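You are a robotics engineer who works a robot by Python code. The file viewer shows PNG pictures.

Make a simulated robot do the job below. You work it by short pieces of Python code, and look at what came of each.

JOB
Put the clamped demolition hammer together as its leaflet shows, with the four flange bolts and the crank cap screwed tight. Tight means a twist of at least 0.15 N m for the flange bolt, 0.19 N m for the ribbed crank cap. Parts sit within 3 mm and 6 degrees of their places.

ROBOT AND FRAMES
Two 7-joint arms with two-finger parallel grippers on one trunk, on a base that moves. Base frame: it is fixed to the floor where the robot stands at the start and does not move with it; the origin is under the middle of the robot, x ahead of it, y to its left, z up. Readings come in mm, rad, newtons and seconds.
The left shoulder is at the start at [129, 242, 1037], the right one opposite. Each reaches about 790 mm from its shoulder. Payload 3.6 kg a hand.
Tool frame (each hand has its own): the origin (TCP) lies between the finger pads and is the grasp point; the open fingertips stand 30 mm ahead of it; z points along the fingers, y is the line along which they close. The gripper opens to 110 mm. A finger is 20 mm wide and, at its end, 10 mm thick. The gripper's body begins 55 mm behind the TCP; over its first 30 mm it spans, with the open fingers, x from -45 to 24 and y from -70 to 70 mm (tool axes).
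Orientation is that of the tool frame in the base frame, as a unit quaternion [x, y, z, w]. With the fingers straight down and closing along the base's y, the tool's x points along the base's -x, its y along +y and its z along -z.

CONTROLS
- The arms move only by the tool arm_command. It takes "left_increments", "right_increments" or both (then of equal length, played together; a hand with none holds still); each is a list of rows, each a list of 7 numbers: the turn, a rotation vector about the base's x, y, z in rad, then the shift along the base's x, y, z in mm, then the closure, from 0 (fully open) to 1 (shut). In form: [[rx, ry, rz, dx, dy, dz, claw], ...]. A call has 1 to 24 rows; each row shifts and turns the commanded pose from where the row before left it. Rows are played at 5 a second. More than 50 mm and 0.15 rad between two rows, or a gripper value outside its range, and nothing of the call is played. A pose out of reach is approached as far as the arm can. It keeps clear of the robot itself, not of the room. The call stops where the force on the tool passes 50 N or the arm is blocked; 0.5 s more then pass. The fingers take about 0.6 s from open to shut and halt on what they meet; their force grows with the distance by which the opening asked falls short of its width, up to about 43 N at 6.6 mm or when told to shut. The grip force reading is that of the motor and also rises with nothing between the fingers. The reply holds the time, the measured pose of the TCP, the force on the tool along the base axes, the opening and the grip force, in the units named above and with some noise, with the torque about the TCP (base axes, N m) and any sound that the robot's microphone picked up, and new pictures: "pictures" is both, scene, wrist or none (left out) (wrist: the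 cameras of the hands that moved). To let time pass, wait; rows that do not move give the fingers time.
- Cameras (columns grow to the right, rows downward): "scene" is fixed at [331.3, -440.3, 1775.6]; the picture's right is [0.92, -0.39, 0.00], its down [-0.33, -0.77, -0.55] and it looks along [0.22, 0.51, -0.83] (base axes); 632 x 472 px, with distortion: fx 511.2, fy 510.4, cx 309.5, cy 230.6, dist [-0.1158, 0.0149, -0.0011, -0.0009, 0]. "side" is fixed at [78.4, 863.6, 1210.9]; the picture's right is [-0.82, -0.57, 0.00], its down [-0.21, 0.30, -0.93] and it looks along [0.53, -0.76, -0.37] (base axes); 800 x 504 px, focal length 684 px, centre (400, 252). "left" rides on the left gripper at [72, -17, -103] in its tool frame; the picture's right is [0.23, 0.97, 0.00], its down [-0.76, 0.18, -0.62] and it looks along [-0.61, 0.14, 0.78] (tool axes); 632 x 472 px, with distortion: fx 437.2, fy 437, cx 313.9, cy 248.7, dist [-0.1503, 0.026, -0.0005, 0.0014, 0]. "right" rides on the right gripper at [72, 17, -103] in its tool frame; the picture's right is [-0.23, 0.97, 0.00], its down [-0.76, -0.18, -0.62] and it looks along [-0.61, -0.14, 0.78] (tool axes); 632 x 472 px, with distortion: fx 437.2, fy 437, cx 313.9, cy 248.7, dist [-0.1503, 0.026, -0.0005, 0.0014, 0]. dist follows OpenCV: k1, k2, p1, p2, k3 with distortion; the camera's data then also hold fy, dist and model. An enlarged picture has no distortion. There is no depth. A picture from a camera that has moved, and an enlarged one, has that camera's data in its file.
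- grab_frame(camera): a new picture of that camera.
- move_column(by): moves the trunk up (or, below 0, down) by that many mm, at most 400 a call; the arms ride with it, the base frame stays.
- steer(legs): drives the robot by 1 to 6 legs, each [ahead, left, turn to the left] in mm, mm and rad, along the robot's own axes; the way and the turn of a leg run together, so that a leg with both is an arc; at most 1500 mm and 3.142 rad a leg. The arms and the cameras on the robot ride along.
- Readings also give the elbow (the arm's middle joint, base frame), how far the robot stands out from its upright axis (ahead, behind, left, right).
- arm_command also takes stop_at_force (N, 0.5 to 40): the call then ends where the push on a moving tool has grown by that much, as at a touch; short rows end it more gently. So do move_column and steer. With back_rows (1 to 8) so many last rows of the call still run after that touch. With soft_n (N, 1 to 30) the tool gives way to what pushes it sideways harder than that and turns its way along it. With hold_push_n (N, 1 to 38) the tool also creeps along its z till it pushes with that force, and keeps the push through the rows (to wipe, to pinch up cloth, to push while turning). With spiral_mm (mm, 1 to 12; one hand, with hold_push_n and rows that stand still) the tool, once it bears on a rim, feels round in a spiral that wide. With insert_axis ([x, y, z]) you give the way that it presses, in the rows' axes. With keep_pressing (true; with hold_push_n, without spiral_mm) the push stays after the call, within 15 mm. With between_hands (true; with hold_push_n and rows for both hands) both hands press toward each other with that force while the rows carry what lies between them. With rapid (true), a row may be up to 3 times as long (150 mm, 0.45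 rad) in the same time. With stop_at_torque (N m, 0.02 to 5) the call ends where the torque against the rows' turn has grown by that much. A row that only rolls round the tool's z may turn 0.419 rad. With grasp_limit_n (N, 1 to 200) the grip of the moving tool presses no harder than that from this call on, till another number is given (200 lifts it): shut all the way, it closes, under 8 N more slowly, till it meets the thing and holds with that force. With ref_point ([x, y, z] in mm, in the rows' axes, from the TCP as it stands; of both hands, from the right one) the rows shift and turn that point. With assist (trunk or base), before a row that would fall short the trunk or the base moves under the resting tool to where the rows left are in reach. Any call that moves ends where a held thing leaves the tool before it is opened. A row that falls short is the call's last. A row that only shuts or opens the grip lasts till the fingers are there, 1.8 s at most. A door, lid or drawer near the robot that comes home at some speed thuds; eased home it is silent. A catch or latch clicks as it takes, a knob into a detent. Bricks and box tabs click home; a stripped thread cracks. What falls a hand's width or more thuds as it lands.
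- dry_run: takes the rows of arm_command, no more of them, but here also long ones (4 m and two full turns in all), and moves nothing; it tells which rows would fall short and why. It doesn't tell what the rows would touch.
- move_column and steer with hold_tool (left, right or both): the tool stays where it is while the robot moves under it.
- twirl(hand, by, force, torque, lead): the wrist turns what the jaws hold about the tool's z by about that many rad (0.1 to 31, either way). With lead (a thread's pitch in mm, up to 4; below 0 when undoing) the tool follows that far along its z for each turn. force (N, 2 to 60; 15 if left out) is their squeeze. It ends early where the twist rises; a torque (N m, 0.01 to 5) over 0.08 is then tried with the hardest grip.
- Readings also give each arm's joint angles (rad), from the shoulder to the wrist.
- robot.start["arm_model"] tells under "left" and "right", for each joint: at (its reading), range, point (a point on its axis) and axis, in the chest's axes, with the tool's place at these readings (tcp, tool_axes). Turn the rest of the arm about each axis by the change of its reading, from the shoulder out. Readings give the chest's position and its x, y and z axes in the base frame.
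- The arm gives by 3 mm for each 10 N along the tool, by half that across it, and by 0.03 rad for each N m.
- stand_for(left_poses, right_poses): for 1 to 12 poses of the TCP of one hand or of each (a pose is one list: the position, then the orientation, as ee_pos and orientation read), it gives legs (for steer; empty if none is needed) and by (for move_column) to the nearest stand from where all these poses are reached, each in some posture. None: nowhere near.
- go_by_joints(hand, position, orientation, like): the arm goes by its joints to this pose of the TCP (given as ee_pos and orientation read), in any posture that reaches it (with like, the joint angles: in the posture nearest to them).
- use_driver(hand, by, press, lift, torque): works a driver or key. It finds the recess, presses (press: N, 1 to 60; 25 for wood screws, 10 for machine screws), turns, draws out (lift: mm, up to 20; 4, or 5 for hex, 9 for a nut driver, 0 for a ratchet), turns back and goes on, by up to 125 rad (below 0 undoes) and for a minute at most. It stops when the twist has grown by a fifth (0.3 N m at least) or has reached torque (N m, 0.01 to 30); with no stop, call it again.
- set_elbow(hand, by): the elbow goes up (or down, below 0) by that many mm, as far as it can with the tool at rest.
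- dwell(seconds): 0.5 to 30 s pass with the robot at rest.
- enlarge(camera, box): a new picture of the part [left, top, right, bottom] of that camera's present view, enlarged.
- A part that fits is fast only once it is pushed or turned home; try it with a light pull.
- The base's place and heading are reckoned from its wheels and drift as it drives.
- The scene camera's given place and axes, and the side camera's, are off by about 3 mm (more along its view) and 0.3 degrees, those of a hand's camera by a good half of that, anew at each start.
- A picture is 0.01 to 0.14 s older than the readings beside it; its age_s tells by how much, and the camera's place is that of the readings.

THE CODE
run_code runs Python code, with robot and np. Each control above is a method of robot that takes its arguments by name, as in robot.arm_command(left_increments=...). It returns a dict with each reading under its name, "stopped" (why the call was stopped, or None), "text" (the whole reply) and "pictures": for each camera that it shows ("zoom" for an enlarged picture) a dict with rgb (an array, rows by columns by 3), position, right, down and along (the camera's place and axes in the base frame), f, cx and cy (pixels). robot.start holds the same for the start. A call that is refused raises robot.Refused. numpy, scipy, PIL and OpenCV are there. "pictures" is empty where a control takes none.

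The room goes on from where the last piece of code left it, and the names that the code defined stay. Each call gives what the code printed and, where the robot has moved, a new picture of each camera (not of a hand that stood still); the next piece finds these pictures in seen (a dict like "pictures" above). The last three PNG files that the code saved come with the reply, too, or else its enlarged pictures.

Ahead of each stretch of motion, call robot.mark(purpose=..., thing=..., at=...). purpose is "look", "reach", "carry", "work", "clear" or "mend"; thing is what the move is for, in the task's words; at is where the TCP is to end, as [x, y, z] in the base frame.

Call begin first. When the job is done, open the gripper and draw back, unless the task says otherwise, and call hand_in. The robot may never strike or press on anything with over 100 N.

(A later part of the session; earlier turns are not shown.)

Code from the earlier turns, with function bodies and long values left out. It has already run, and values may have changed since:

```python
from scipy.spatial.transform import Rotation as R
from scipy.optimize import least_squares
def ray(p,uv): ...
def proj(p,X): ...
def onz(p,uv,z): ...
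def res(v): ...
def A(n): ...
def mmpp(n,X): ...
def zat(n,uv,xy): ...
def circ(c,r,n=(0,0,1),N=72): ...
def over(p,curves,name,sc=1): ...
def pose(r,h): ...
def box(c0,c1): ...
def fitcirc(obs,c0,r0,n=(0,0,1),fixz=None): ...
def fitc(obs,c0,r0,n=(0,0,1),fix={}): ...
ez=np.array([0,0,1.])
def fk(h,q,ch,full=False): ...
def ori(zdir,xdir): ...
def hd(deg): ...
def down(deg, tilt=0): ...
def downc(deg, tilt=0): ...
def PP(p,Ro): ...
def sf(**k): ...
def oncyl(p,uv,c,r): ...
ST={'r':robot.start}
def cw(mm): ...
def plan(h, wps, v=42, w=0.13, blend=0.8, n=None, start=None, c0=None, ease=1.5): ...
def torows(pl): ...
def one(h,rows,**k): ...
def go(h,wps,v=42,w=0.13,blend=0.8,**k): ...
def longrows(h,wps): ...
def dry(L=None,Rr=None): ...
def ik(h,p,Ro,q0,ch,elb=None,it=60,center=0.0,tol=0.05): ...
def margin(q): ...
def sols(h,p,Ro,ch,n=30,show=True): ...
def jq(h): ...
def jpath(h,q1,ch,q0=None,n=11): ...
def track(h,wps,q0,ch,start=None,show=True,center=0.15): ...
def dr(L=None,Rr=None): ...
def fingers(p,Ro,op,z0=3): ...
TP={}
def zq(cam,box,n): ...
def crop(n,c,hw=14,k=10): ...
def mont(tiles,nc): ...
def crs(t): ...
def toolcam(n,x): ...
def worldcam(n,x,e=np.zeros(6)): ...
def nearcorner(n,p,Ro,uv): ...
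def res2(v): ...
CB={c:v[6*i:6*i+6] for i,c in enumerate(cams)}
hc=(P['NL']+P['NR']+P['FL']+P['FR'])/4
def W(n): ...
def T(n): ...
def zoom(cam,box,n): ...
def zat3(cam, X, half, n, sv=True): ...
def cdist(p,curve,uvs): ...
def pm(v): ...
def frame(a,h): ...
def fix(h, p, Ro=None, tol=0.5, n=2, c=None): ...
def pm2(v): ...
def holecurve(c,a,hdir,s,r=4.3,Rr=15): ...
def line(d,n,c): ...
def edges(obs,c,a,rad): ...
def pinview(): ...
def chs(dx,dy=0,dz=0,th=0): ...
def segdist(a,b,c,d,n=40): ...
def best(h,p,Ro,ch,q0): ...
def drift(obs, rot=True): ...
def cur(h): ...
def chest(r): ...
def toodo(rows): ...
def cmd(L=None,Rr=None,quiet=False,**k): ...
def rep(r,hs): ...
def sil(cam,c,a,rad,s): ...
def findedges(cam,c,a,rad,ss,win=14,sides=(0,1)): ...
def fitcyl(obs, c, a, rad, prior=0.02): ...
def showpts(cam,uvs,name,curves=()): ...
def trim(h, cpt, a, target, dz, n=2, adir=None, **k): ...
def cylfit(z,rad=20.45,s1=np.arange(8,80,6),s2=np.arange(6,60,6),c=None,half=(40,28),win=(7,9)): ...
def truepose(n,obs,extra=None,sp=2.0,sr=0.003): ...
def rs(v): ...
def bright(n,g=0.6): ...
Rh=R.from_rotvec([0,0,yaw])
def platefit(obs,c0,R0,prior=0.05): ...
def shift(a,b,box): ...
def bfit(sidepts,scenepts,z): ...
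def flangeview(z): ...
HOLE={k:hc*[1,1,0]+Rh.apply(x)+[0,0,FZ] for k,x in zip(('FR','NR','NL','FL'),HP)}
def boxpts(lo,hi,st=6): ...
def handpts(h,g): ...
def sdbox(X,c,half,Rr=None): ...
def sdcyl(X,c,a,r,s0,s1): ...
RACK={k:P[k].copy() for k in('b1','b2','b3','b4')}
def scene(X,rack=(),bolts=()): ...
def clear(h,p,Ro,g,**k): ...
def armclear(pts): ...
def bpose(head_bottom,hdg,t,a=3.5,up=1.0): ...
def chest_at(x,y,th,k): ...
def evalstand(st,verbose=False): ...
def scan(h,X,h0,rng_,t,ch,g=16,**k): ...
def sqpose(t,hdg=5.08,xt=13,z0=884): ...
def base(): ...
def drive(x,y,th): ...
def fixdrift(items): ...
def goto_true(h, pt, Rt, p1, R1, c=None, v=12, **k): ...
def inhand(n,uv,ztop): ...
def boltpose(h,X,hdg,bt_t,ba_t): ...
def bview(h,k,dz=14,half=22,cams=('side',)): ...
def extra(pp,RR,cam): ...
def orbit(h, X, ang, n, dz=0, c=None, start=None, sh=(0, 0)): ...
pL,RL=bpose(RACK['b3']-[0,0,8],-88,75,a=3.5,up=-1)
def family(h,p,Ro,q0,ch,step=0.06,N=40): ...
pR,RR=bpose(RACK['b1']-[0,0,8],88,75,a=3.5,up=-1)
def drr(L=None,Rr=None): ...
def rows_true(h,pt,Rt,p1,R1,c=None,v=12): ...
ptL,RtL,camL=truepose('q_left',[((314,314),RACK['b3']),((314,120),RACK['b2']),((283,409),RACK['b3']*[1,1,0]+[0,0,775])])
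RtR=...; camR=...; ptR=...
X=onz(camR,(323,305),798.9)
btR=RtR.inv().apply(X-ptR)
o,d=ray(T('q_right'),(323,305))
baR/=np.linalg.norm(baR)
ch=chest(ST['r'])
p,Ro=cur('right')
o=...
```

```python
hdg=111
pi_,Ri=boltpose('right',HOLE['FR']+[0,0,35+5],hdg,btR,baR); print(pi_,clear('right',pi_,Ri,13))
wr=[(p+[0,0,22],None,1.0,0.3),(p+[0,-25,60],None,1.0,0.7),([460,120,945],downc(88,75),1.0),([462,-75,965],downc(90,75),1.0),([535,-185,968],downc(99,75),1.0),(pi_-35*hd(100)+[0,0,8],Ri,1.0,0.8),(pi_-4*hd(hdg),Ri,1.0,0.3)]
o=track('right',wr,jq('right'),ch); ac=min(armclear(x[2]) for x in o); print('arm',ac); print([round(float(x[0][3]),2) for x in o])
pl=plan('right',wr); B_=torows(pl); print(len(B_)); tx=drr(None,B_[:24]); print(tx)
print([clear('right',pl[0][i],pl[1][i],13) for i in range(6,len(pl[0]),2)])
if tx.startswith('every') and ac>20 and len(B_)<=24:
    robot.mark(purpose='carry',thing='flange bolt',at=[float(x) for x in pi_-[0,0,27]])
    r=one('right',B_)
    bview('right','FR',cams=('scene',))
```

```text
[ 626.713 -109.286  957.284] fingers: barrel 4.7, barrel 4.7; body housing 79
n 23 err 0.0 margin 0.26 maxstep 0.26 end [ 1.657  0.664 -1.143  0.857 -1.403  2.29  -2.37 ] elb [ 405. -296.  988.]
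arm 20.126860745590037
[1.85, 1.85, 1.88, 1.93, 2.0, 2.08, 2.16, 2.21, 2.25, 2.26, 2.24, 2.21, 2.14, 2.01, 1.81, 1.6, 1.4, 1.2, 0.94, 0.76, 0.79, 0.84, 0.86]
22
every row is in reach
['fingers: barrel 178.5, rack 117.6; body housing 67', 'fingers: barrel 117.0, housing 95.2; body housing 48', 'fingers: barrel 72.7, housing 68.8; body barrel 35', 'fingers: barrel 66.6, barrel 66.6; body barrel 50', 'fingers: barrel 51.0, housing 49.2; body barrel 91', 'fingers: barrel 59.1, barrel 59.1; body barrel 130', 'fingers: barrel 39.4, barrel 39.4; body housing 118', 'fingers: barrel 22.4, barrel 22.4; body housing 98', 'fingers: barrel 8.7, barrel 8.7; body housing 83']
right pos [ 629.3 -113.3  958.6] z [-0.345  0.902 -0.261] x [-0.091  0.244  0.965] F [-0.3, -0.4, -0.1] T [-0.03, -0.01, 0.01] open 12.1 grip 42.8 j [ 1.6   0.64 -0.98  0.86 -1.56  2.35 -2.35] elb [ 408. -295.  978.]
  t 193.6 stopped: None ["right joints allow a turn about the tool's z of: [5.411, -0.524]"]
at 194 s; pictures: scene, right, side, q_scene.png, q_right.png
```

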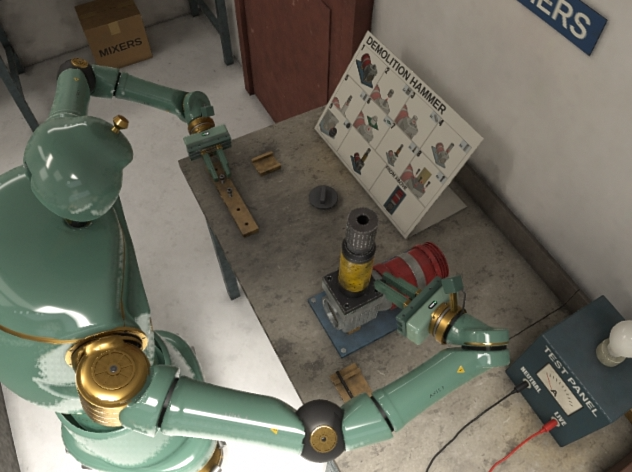

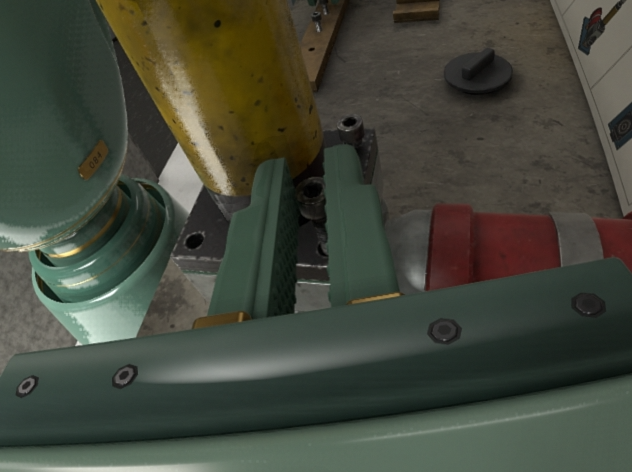

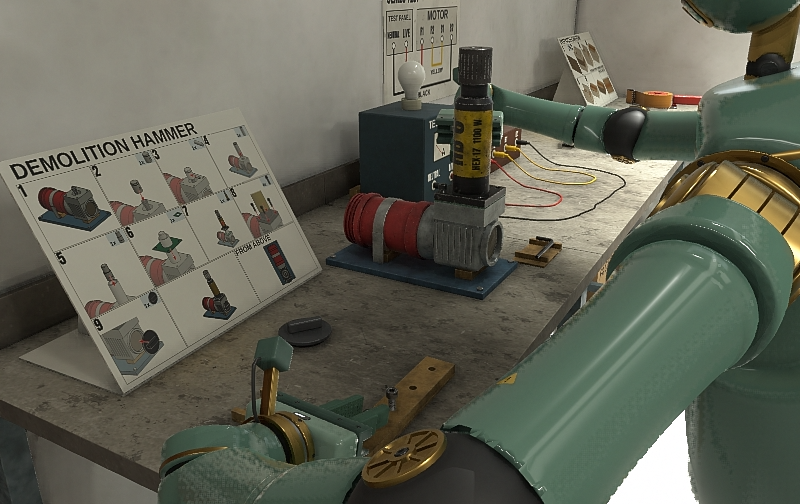

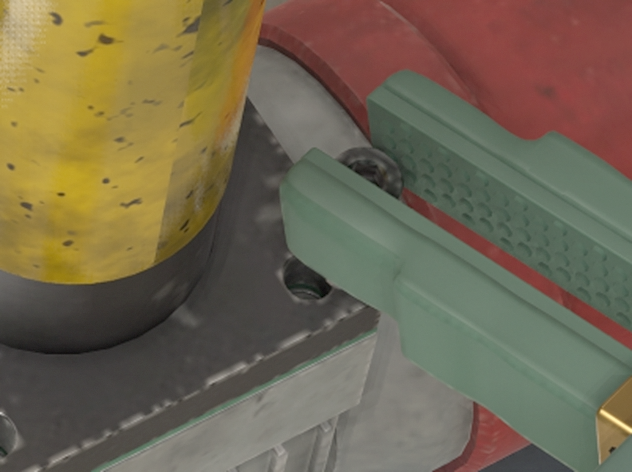

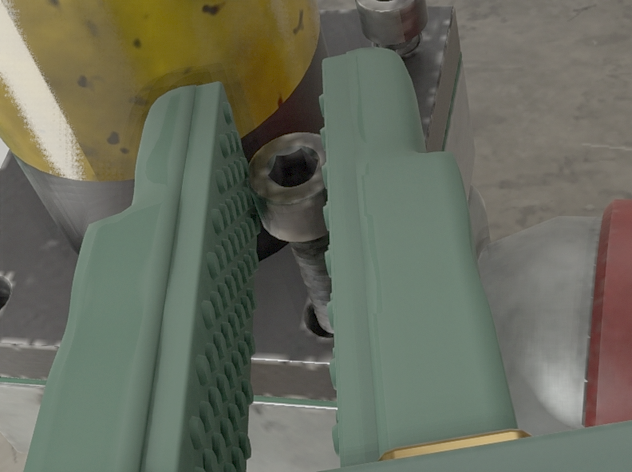

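```python
zat3('right',HOLE['NR'],40,'q1_right'); bright('q1_right',0.6)
zat3('right',HOLE['FL']+[0,0,10],40,'q2_right'); bright('q2_right',0.6)
zat3('right',HOLE['FR']+[0,0,20],55,'q3_right'); bright('q3_right',0.5)
print(proj(W('q1_right'),HOLE['NR']),proj(W('q2_right'),HOLE['FL']+[0,0,13.1]),proj(W('q3_right'),HOLE['FR']))
p,Ro=cur('right'); t=p+Ro.apply(btR); print(proj(W('q3_right'),t),proj(W('q3_right'),t+35*Ro.apply(baR)),proj(W('q_scene'),t),proj(W('q_scene'),HOLE['FR']))
```

```text
[326.64 240.57] [310.074 216.981] [358.329 364.838]
[278.162 115.568] [359.736 365.225] [360.967 181.845] [310.295 277.821]
at 194 s; pictures: q1_right.png, q2_right.png, q3_right.png
```

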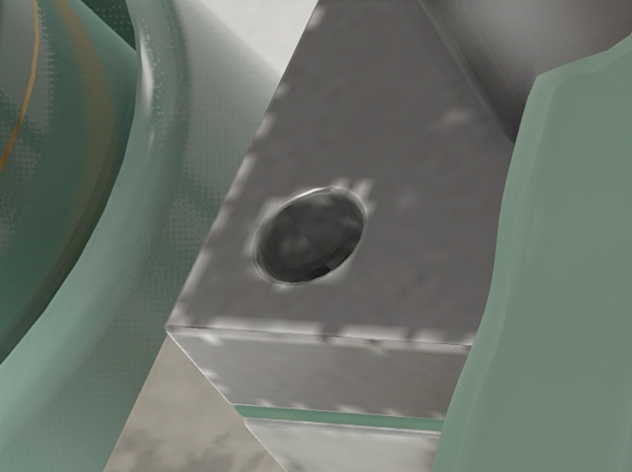

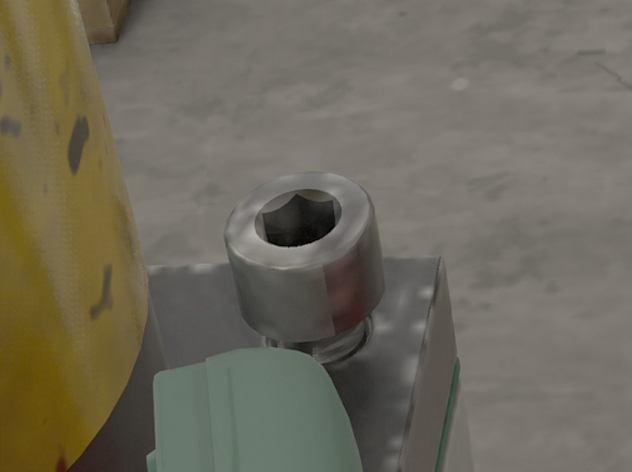

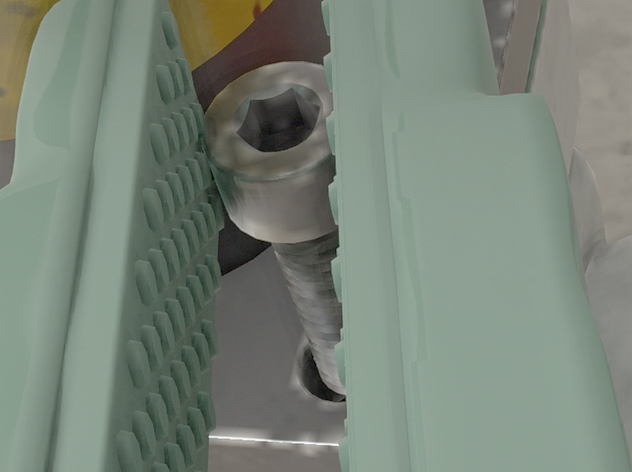

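```python
CORN={k:np.array([hc[0],hc[1],908.1])+Rh.apply([sx*43,sy*43,0]) for k,(sx,sy) in dict(FL=(1,1),FR=(1,-1),NL=(-1,1),NR=(-1,-1)).items()}
def tpose(h,obs,extra=None,sp=2.0,sr=0.003):
    n0=obs[0][0]; _,p,Ro=TP[n0]
    def rs(e):
        r=[]
        for n,uv,X in obs:
            cam=worldcam(n,CB[h],e); r+=list((proj(cam,X)-uv)/(cam['f']/437/2.5))
        if extra: r+=list(extra(p+e[:3],R.from_rotvec(e[3:])*Ro))
        return np.r_[r,e[:3]/sp,e[3:]/sr]
    s=least_squares(rs,np.zeros(6),x_scale=[1,1,1,.003,.003,.003]); print('pose error',s.x[:3],s.x[3:],'res',s.fun[:-6].round(1))
    return p+s.x[:3],R.from_rotvec(s.x[3:])*Ro,s.x
cs=W('q_scene'); dsc=np.array([308,277.])-proj(cs,HOLE['FR']); print(dsc, cs['f']/np.linalg.norm(cs['position']-HOLE['FR']))
obs=[('q1_right',(310.5,235),HOLE['NR']),('q1_right',(167,328),CORN['NR']),('q2_right',(299,217),HOLE['FL']+[0,0,13.1]),('q2_right',(441,256),CORN['FL'])]
for extra in(None,lambda pp,RR:(proj(cs,pp+RR.apply(btR))+dsc-[367,175])/2):
    pt,Rt,e=tpose('right',obs,extra); t=pt+Rt.apply(btR); a=Rt.apply(baR); print(t,a,t+35*a-HOLE['FR'],proj(cs,t)+dsc)
cam=worldcam('q3_right',CB['right'],e); cam['rgb']=np.clip(255*(cam['rgb']/255.)**0.5,0,255).astype(np.uint8)
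over(cam,[circ(HOLE['FR'],4.5),circ(t,6.5),circ(t+8*a,6.5),circ(t+33*a,4),circ(t+20*a,4)],'o_right',sc=2)
zat3('scene',t,10,'q1_scene'); cam=W('q1_scene'); cam['rgb']=np.clip(255*(cam['rgb']/255.)**0.6,0,255).astype(np.uint8); over(cam,[circ(t,6.5),circ(HOLE['FR'],4.5)],'o_scene')
```

```text
[-2.295 -0.821] 5.53715999688144
pose error [ 1.394 -0.288  0.118] [ 0.001 -0.002  0.001] res [ 1.3  0.2 -0.8  0.1 -1.3 -0.2  1.  -0.1]
[622.008 -90.886 949.481] [ 0.001 -0.002 -1.   ] [ 4.031 -4.339  6.381] [366.736 179.213]
pose error [ 1.555 -0.09   0.292] [-0.001 -0.002  0.003] res [ 1.2  0.4 -0.9  0.3 -1.5  0.   0.9 -0.   0.   1.4]
[622.13  -90.721 949.61 ] [ 0.001 -0.004 -1.   ] [ 4.151 -4.246  6.51 ] [367.009 177.825]
at 194 s; pictures: o_right.png, q1_scene.png, o_scene.png
```

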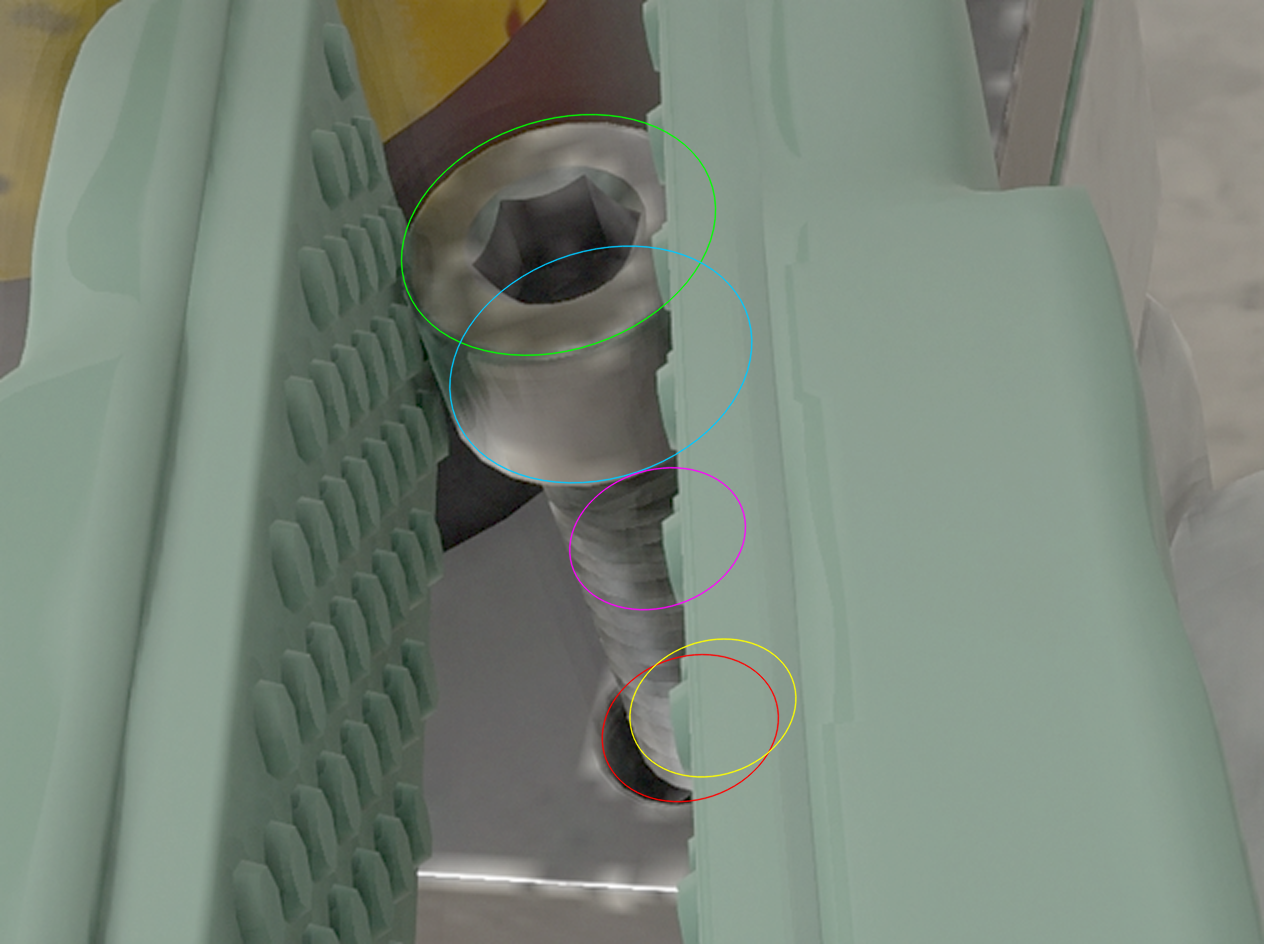

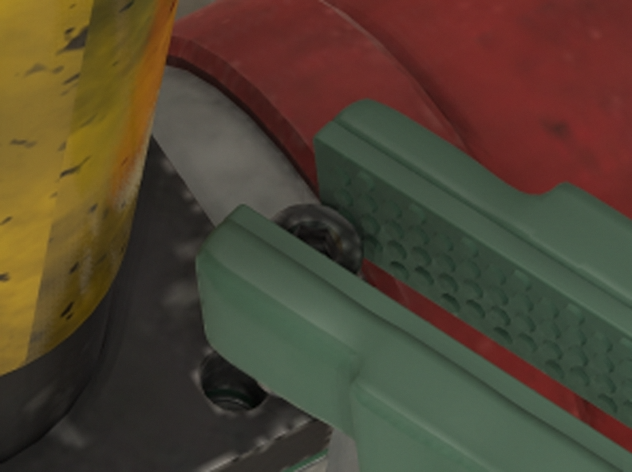

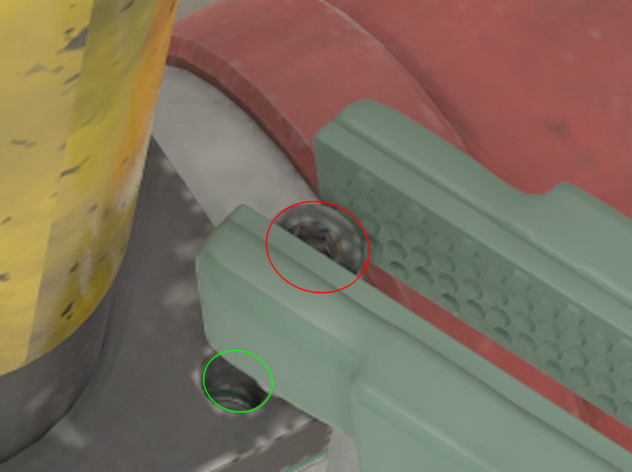

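```python
r=one('right',line([-3.9,4.1,-4.3],3,1.0))
zat3('right',HOLE['NR'],40,'q1_right'); bright('q1_right',0.6)
zat3('right',HOLE['FL']+[0,0,10],40,'q2_right'); bright('q2_right',0.6)
zat3('right',HOLE['FR']+[0,0,20],55,'q3_right'); bright('q3_right',0.5)
```

```text
right pos [ 624.9 -107.4  954.9] z [-0.347  0.901 -0.261] x [-0.092  0.244  0.965] F [0.3, 0.0, 0.0] T [0.0, -0.04, -0.02] open 12.1 grip 42.7 j [ 1.57  0.65 -0.95  0.91 -1.54  2.31 -2.31] elb [ 405. -295.  968.]
  t 194.5 stopped: None ["right joints allow a turn about the tool's z of: [5.236, -0.698]"]
at 195 s; pictures: scene, right, side, q1_right.png, q2_right.png, q3_right.png
```

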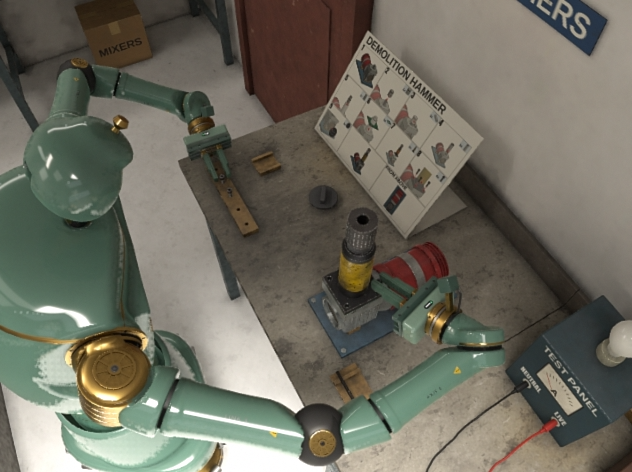

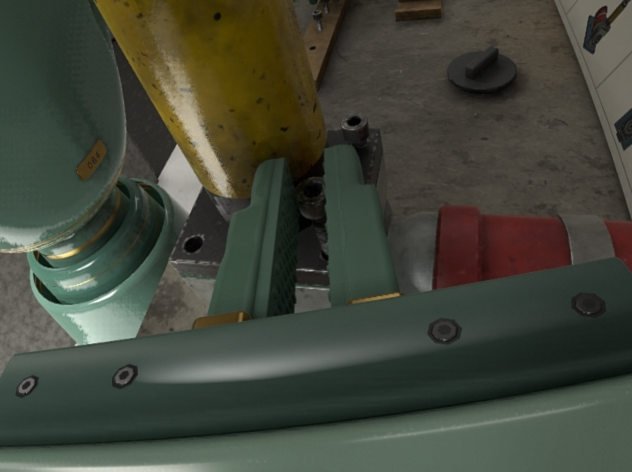

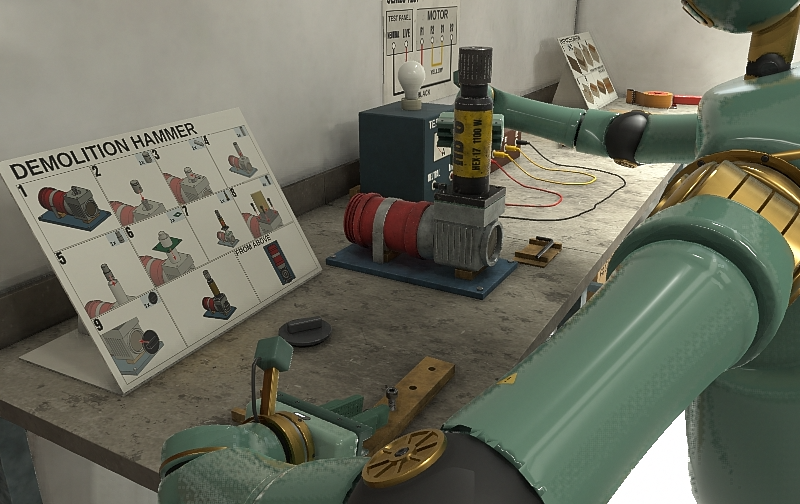

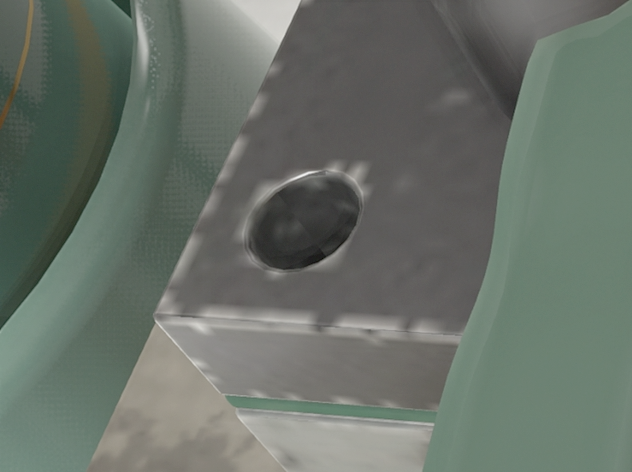

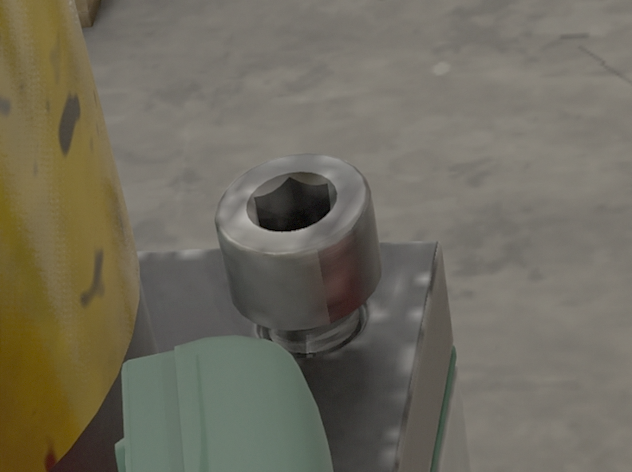

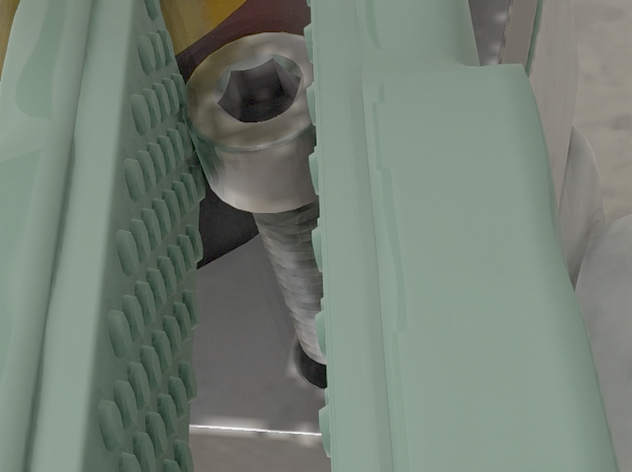

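```python
obs=[('q1_right',(304.5,220.5),HOLE['NR']),('q1_right',(154,317),CORN['NR']),('q2_right',(292,202),HOLE['FL']+[0,0,13.1]),('q2_right',(438,241),CORN['FL'])]
pt,Rt,e=tpose('right',obs); t=pt+Rt.apply(btR); a=Rt.apply(baR); print(t,a,t+35*a-HOLE['FR'])
zat3('scene',t,10,'q1_scene'); cam=W('q1_scene'); cam['rgb']=np.clip(255*(cam['rgb']/255.)**0.6,0,255).astype(np.uint8); over(cam,[circ(t,6.5),circ(HOLE['FR'],4.5)],'o_scene')
cam=worldcam('q3_right',CB['right'],e); cam['rgb']=np.clip(255*(cam['rgb']/255.)**0.5,0,255).astype(np.uint8)
over(cam,[circ(HOLE['FR'],4.5),circ(t,6.5),circ(t+8*a,6.5),circ(t+33*a,4),circ(t+20*a,4)],'o_right')
```

```text
pose error [ 1.9   -1.338 -0.481] [ 0.    -0.001  0.   ] res [ 0.9  0.2 -0.6  0.1 -1.2 -0.4  1.   0.3]
[618.023 -86.121 945.162] [ 0.    -0.003 -1.   ] [0.025 0.386 2.062]
at 195 s; pictures: q1_scene.png, o_scene.png, o_right.png
```

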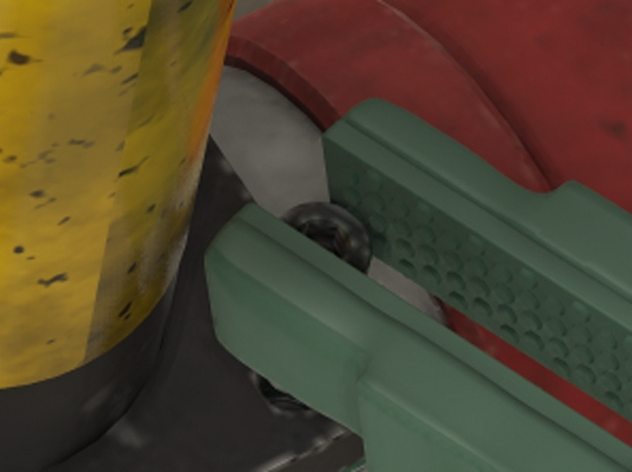

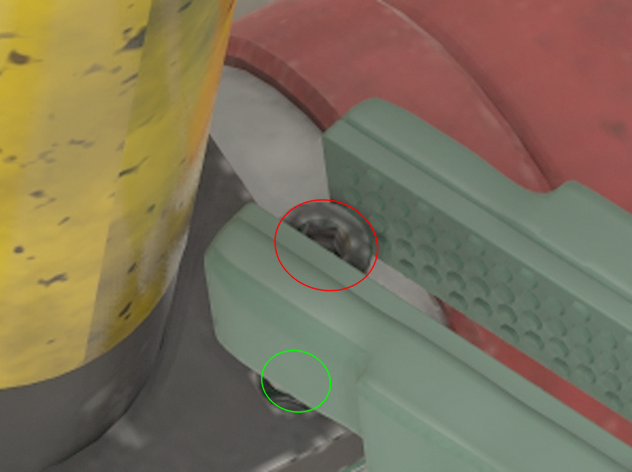

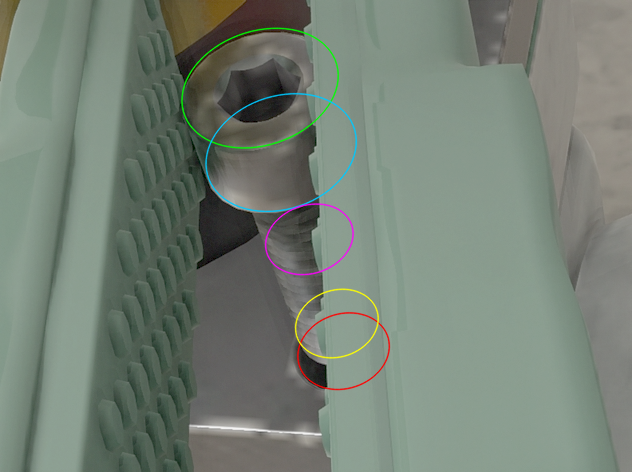

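```python
z0=cur('right')[0][2]
r=one('right',line([-0.1,-0.3,-1.0],1,1.0)+line([0,0,-24],8,1.0),stop_at_force=4)
print('went',z0-cur('right')[0][2])
bview('right','FR',cams=('scene',))
```

```text
right pos [ 622.4 -107.2  939.9] z [-0.346  0.901 -0.26 ] x [-0.092  0.243  0.966] F [1.8, 0.2, 2.0] T [0.04, -0.03, -0.03] open 12.1 grip 43.2 j [ 1.54  0.65 -0.96  0.92 -1.54  2.29 -2.33] elb [ 406. -295.  963.]
  t 196.5 stopped: stopped in row 8 (right hand): the force on the tool changed by as much as was asked; the commanded pose now lies on the row's line, as far along as the tool got ["right joints allow a turn about the tool's z of: [5.236, -0.524]"]
went 15.0
at 197 s; pictures: scene, right, side, q_scene.png, q_right.png
```

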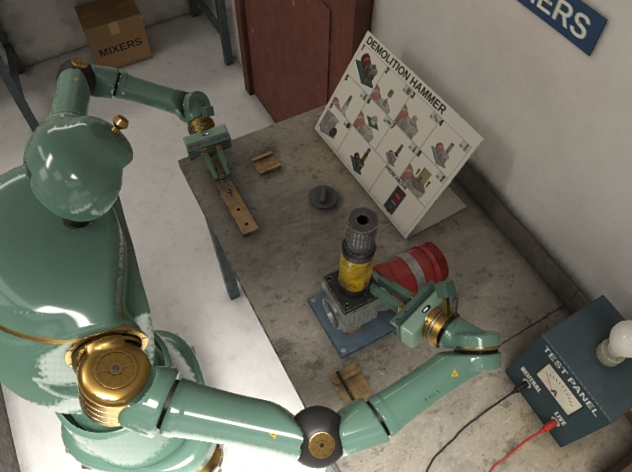

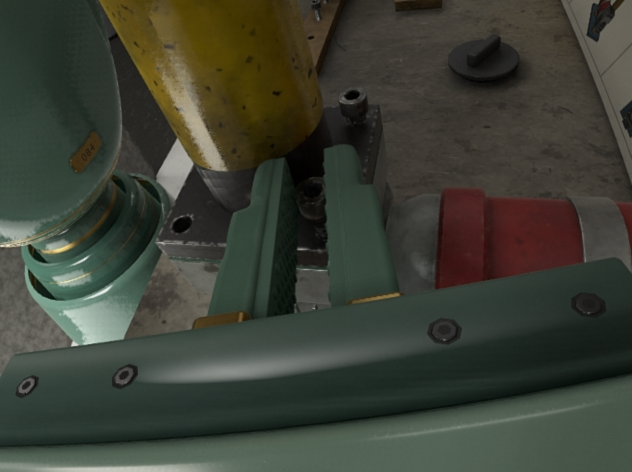

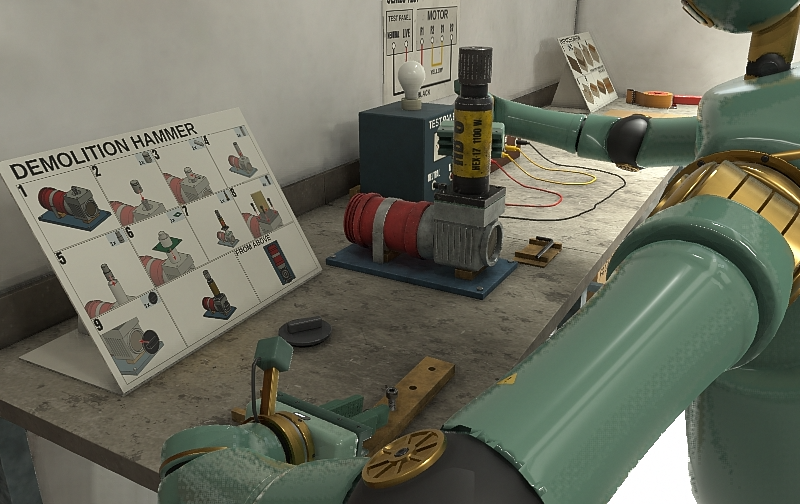

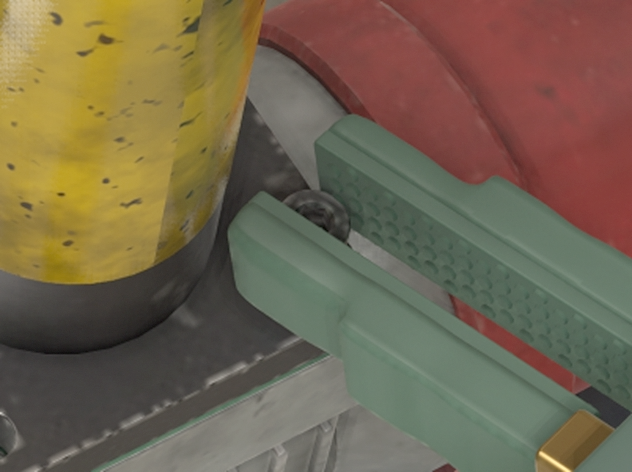

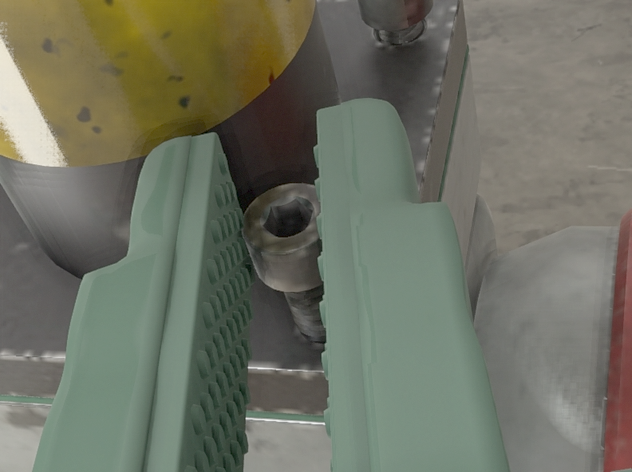

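```python
zat3('right',HOLE['NR'],40,'q1_right'); bright('q1_right',0.6)
zat3('right',HOLE['FL']+[0,0,10],40,'q2_right'); bright('q2_right',0.6)
zat3('right',HOLE['FR']+[0,0,12],55,'q3_right'); bright('q3_right',0.5)
```

```text
at 197 s; pictures: q1_right.png, q2_right.png, q3_right.png
```

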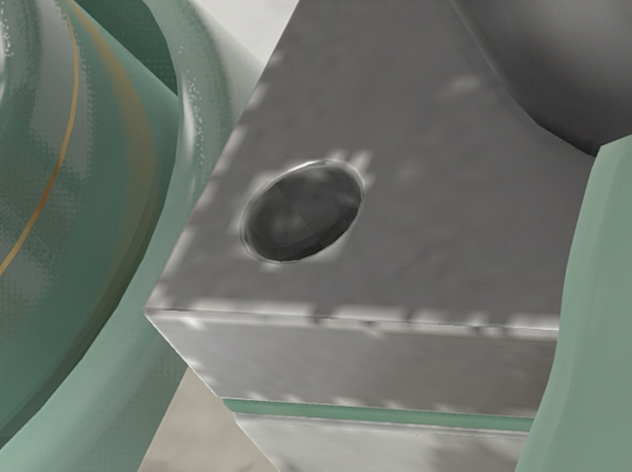

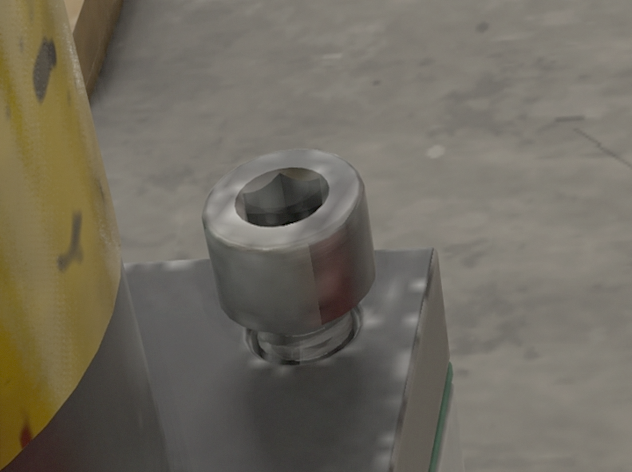

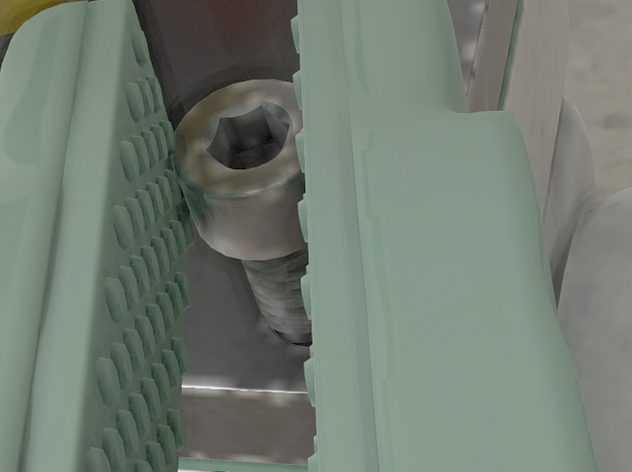

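```python
obs=[('q1_right',(302.5,211.5),HOLE['NR']),('q1_right',(144,311),CORN['NR']),('q2_right',(282,197),HOLE['FL']+[0,0,13.1]),('q2_right',(435,248),CORN['FL'])]
pt,Rt,e=tpose('right',obs); t=pt+Rt.apply(btR); a=Rt.apply(baR); print(t-HOLE['FR'],a,t+35*a-HOLE['FR'])
cam=worldcam('q3_right',CB['right'],e); cam['rgb']=np.clip(255*(cam['rgb']/255.)**0.5,0,255).astype(np.uint8)
over(cam,[circ(HOLE['FR'],4.5),circ(t,6.5),circ(t+8*a,6.5),circ(t+22*a,4)],'o_right',sc=2)
```

```text
pose error [ 2.859 -1.997 -0.215] [ 0.001 -0.002  0.001] res [ 1.2  0.1 -0.9  0.3 -1.  -0.3  0.8  0. ]
[-1.502  0.08  22.356] [ 0.001 -0.001 -1.   ] [ -1.452   0.03  -12.644]
at 197 s; pictures: o_right.png
```

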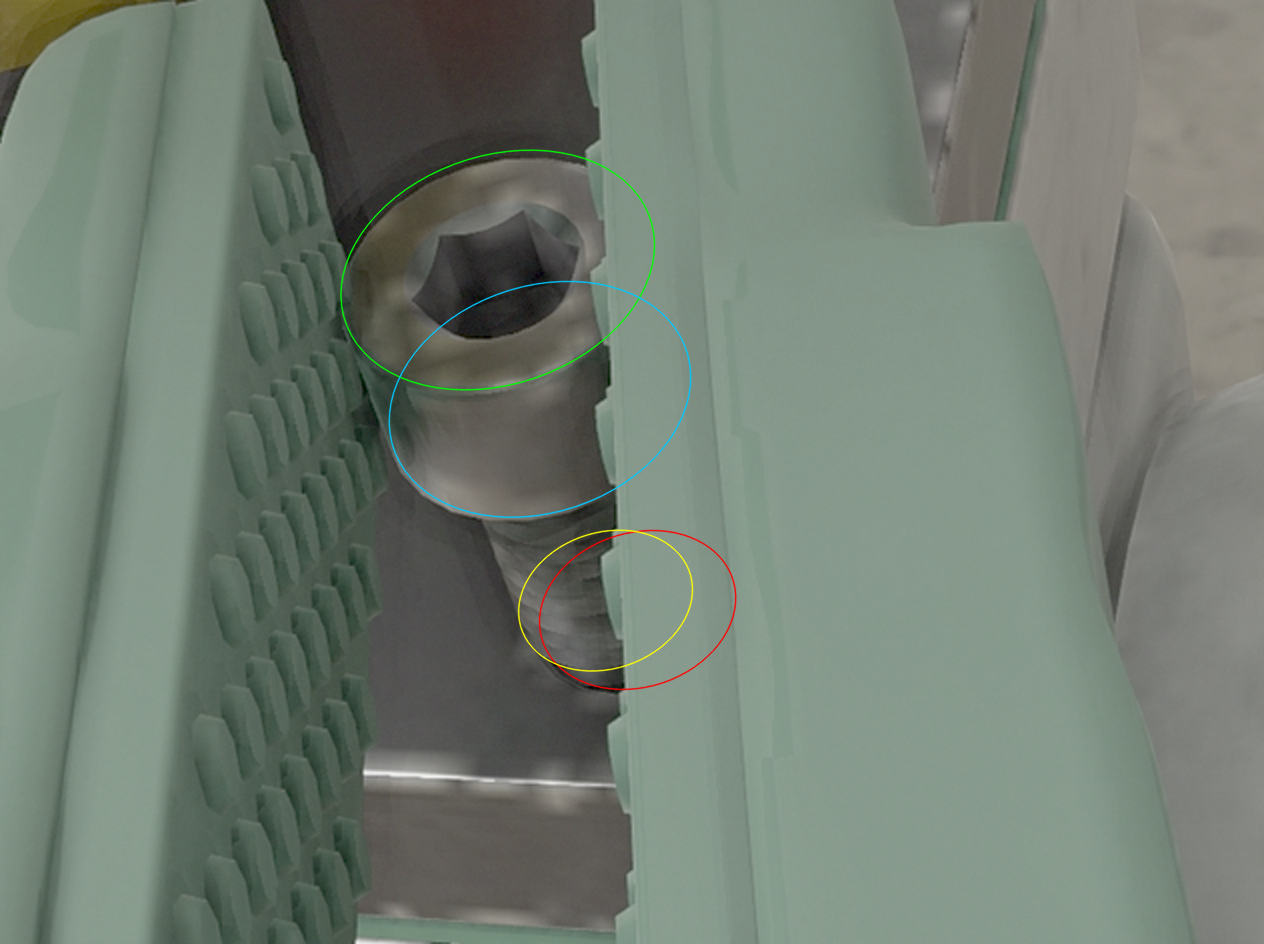

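```python
z0=cur('right')[0][2]
r=one('right',line([1.5,0.1,0.3],1,1.0)+line([0.3,0,-10.5],5,1.0),stop_at_force=4)
print('went',z0-cur('right')[0][2])
zat3('right',HOLE['NR'],40,'q1_right'); bright('q1_right',0.6)
zat3('right',HOLE['FL']+[0,0,10],40,'q2_right'); bright('q2_right',0.6)
zat3('right',HOLE['FR']+[0,0,12],55,'q3_right'); bright('q3_right',0.5)
```

```text
right pos [ 624.7 -108.4  930.4] z [-0.348  0.901 -0.259] x [-0.089  0.243  0.966] F [-2.6, -0.4, 2.0] T [0.04, 0.06, 0.05] open 12.0 grip 43.4 j [ 1.54  0.64 -0.97  0.88 -1.54  2.31 -2.36] elb [ 403. -295.  960.]
  t 198.6 stopped: stopped in row 6 (right hand): the force on the tool changed by as much as was asked; the commanded pose now lies on the row's line, as far along as the tool got ["right joints allow a turn about the tool's z of: [5.411, -0.524]"]
went 9.5
at 199 s; pictures: scene, right, side, q1_right.png, q2_right.png, q3_right.png
```

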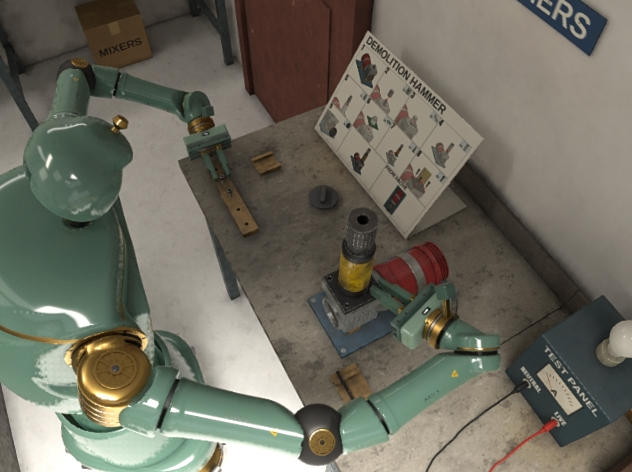

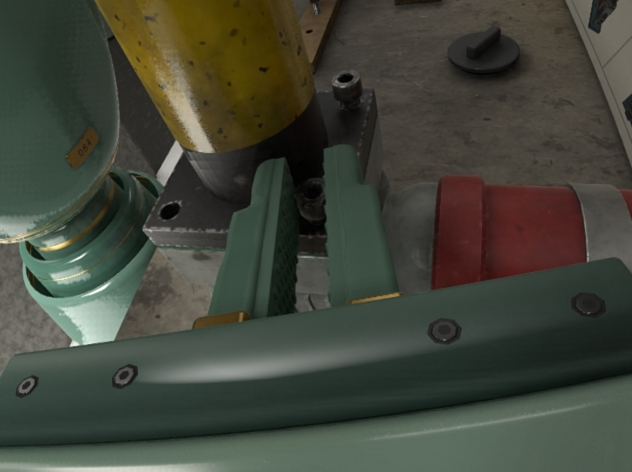

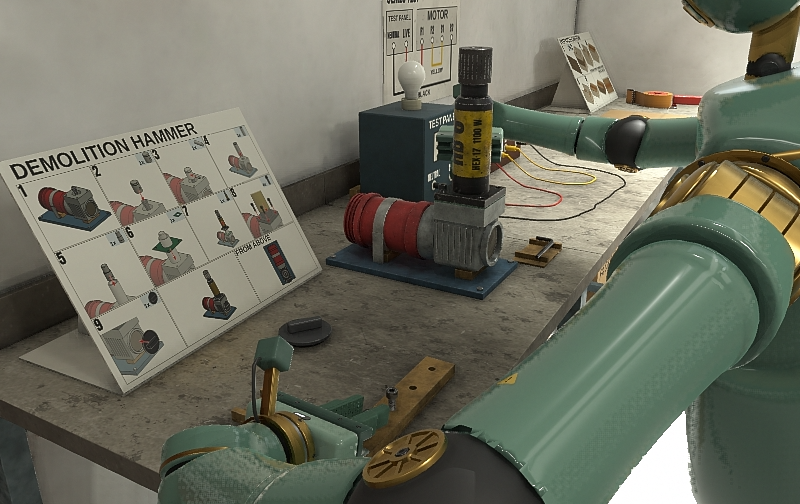

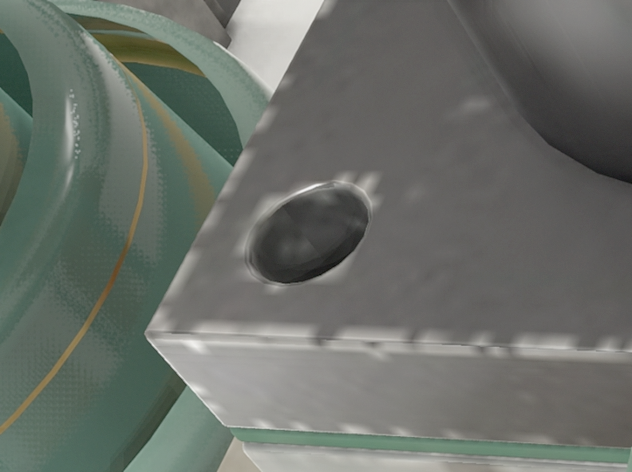

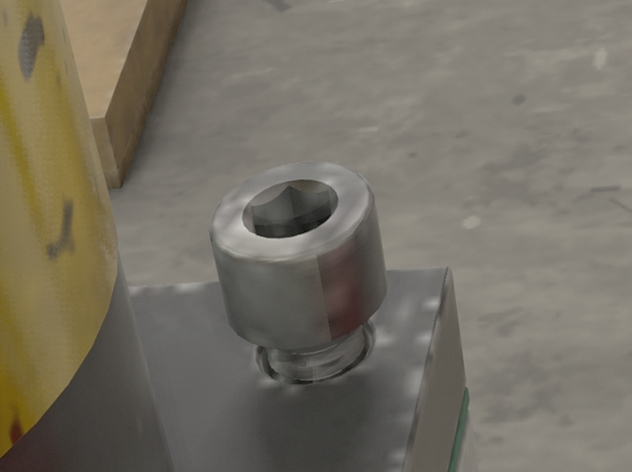

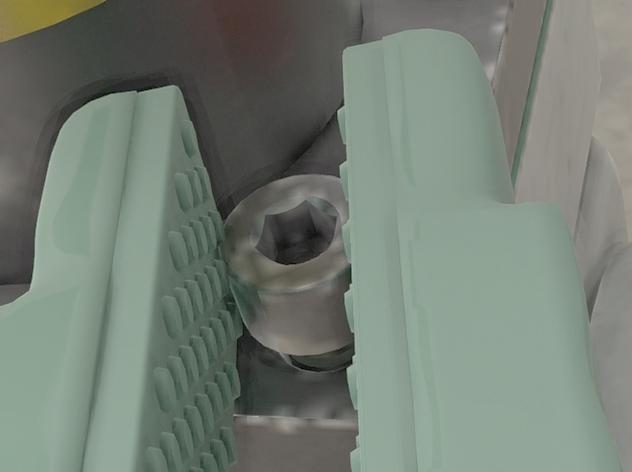

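```python
ch=chest(ST['r']); p,Ro=cur('right')
pR,RR=bpose(RACK['b2']-[0,0,8],88,75,a=2.8,up=-1)
wr=[(p-25*hd(108)+[0,0,8],None,cw(19),0.4),([540,-185,960],downc(99,75),cw(22)),([462,-85,960],downc(90,75),cw(24)),([458,130,935],downc(88,75),cw(26)),([451,270,850],RR,cw(26)),(pR-8*hd(88)+[0,0,15],RR,cw(26),0.5)]
pl=plan('right',wr,c0=cw(19)); B_=torows(pl); print(len(B_))
o=track('right',wr,jq('right'),ch); ac=min(armclear(x[2]) for x in o); print('arm',ac)
tx=drr(None,B_[:24]); print(tx)
print([clear('right',pl[0][i],pl[1][i],24,bolts=('FL',)) for i in range(2,len(pl[0]),2)])
if tx.startswith('every') and ac>15 and len(B_)<=24:
    robot.mark(purpose='clear',thing='flange bolt',at=[float(x) for x in wr[0][0]])
    one('right',[[0,0,0,0,0,0,cw(19)]])
    robot.mark(purpose='reach',thing='flange bolt in the rack',at=[float(x) for x in pR])
    r=one('right',B_)
    zat3('right',RACK['b2']+[0,15,0],100,'q_right'); bright('q_right',0.7)
    zat3('scene',HOLE['FR']+[0,0,8],16,'q_scene'); bright('q_scene',0.6)
```

```text
20
n 21 err 0.0 margin 0.26 maxstep 0.28 end [ 1.215  0.19  -1.391  1.782 -2.196  0.484 -0.263] elb [ 394. -156.  845.]
arm 29.27759256264889
every row is in reach
['fingers: barrel 21.3, housing 11.7; body housing 91', 'fingers: barrel 44.6, barrel 44.6; body housing 121', 'fingers: barrel 48.3, housing 39.9; body barrel 103', 'fingers: barrel 60.5, housing 59.9; body housing 57', 'fingers: barrel 65.2, housing 58.5; body barrel 35', 'fingers: barrel 101.8, housing 78.7; body housing 39', 'fingers: barrel 164.9, rack 123.7; body housing 59', 'fingers: barrel 233.8, rack 76.4; body table 80', 'fingers: barrel 287.4, rack 44.1; body rack 32', 'fingers: barrel 310.4, rack 29.9; body rack 18']
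right pos [ 624.8 -107.3  930.4] z [-0.348  0.901 -0.26 ] x [-0.091  0.243  0.966] F [-0.5, 0.0, -0.4] T [0.0, 0.01, 0.02] open 19.0 grip 0.1 j [ 1.54  0.64 -0.98  0.88 -1.55  2.31 -2.37] elb [ 404. -294.  963.]
  t 199.2 stopped: None ["right joints allow a turn about the tool's z of: [5.411, -0.524]"]
right pos [451.6 312.3 821. ] z [ 0.032  0.965 -0.262] x [0.007 0.262 0.965] F [-0.1, -0.4, 0.1] T [-0.03, 0.02, -0.01] open 25.5 grip 0.0 j [ 1.08  0.15 -1.25  1.78 -2.2   0.64 -0.47] elb [ 373. -147.  815.]
  t 203.5 stopped: None ["right joints allow a turn about the tool's z of: [2.793, -3.84]"]
at 204 s; pictures: scene, right, side, q_right.png, q_scene.png
```

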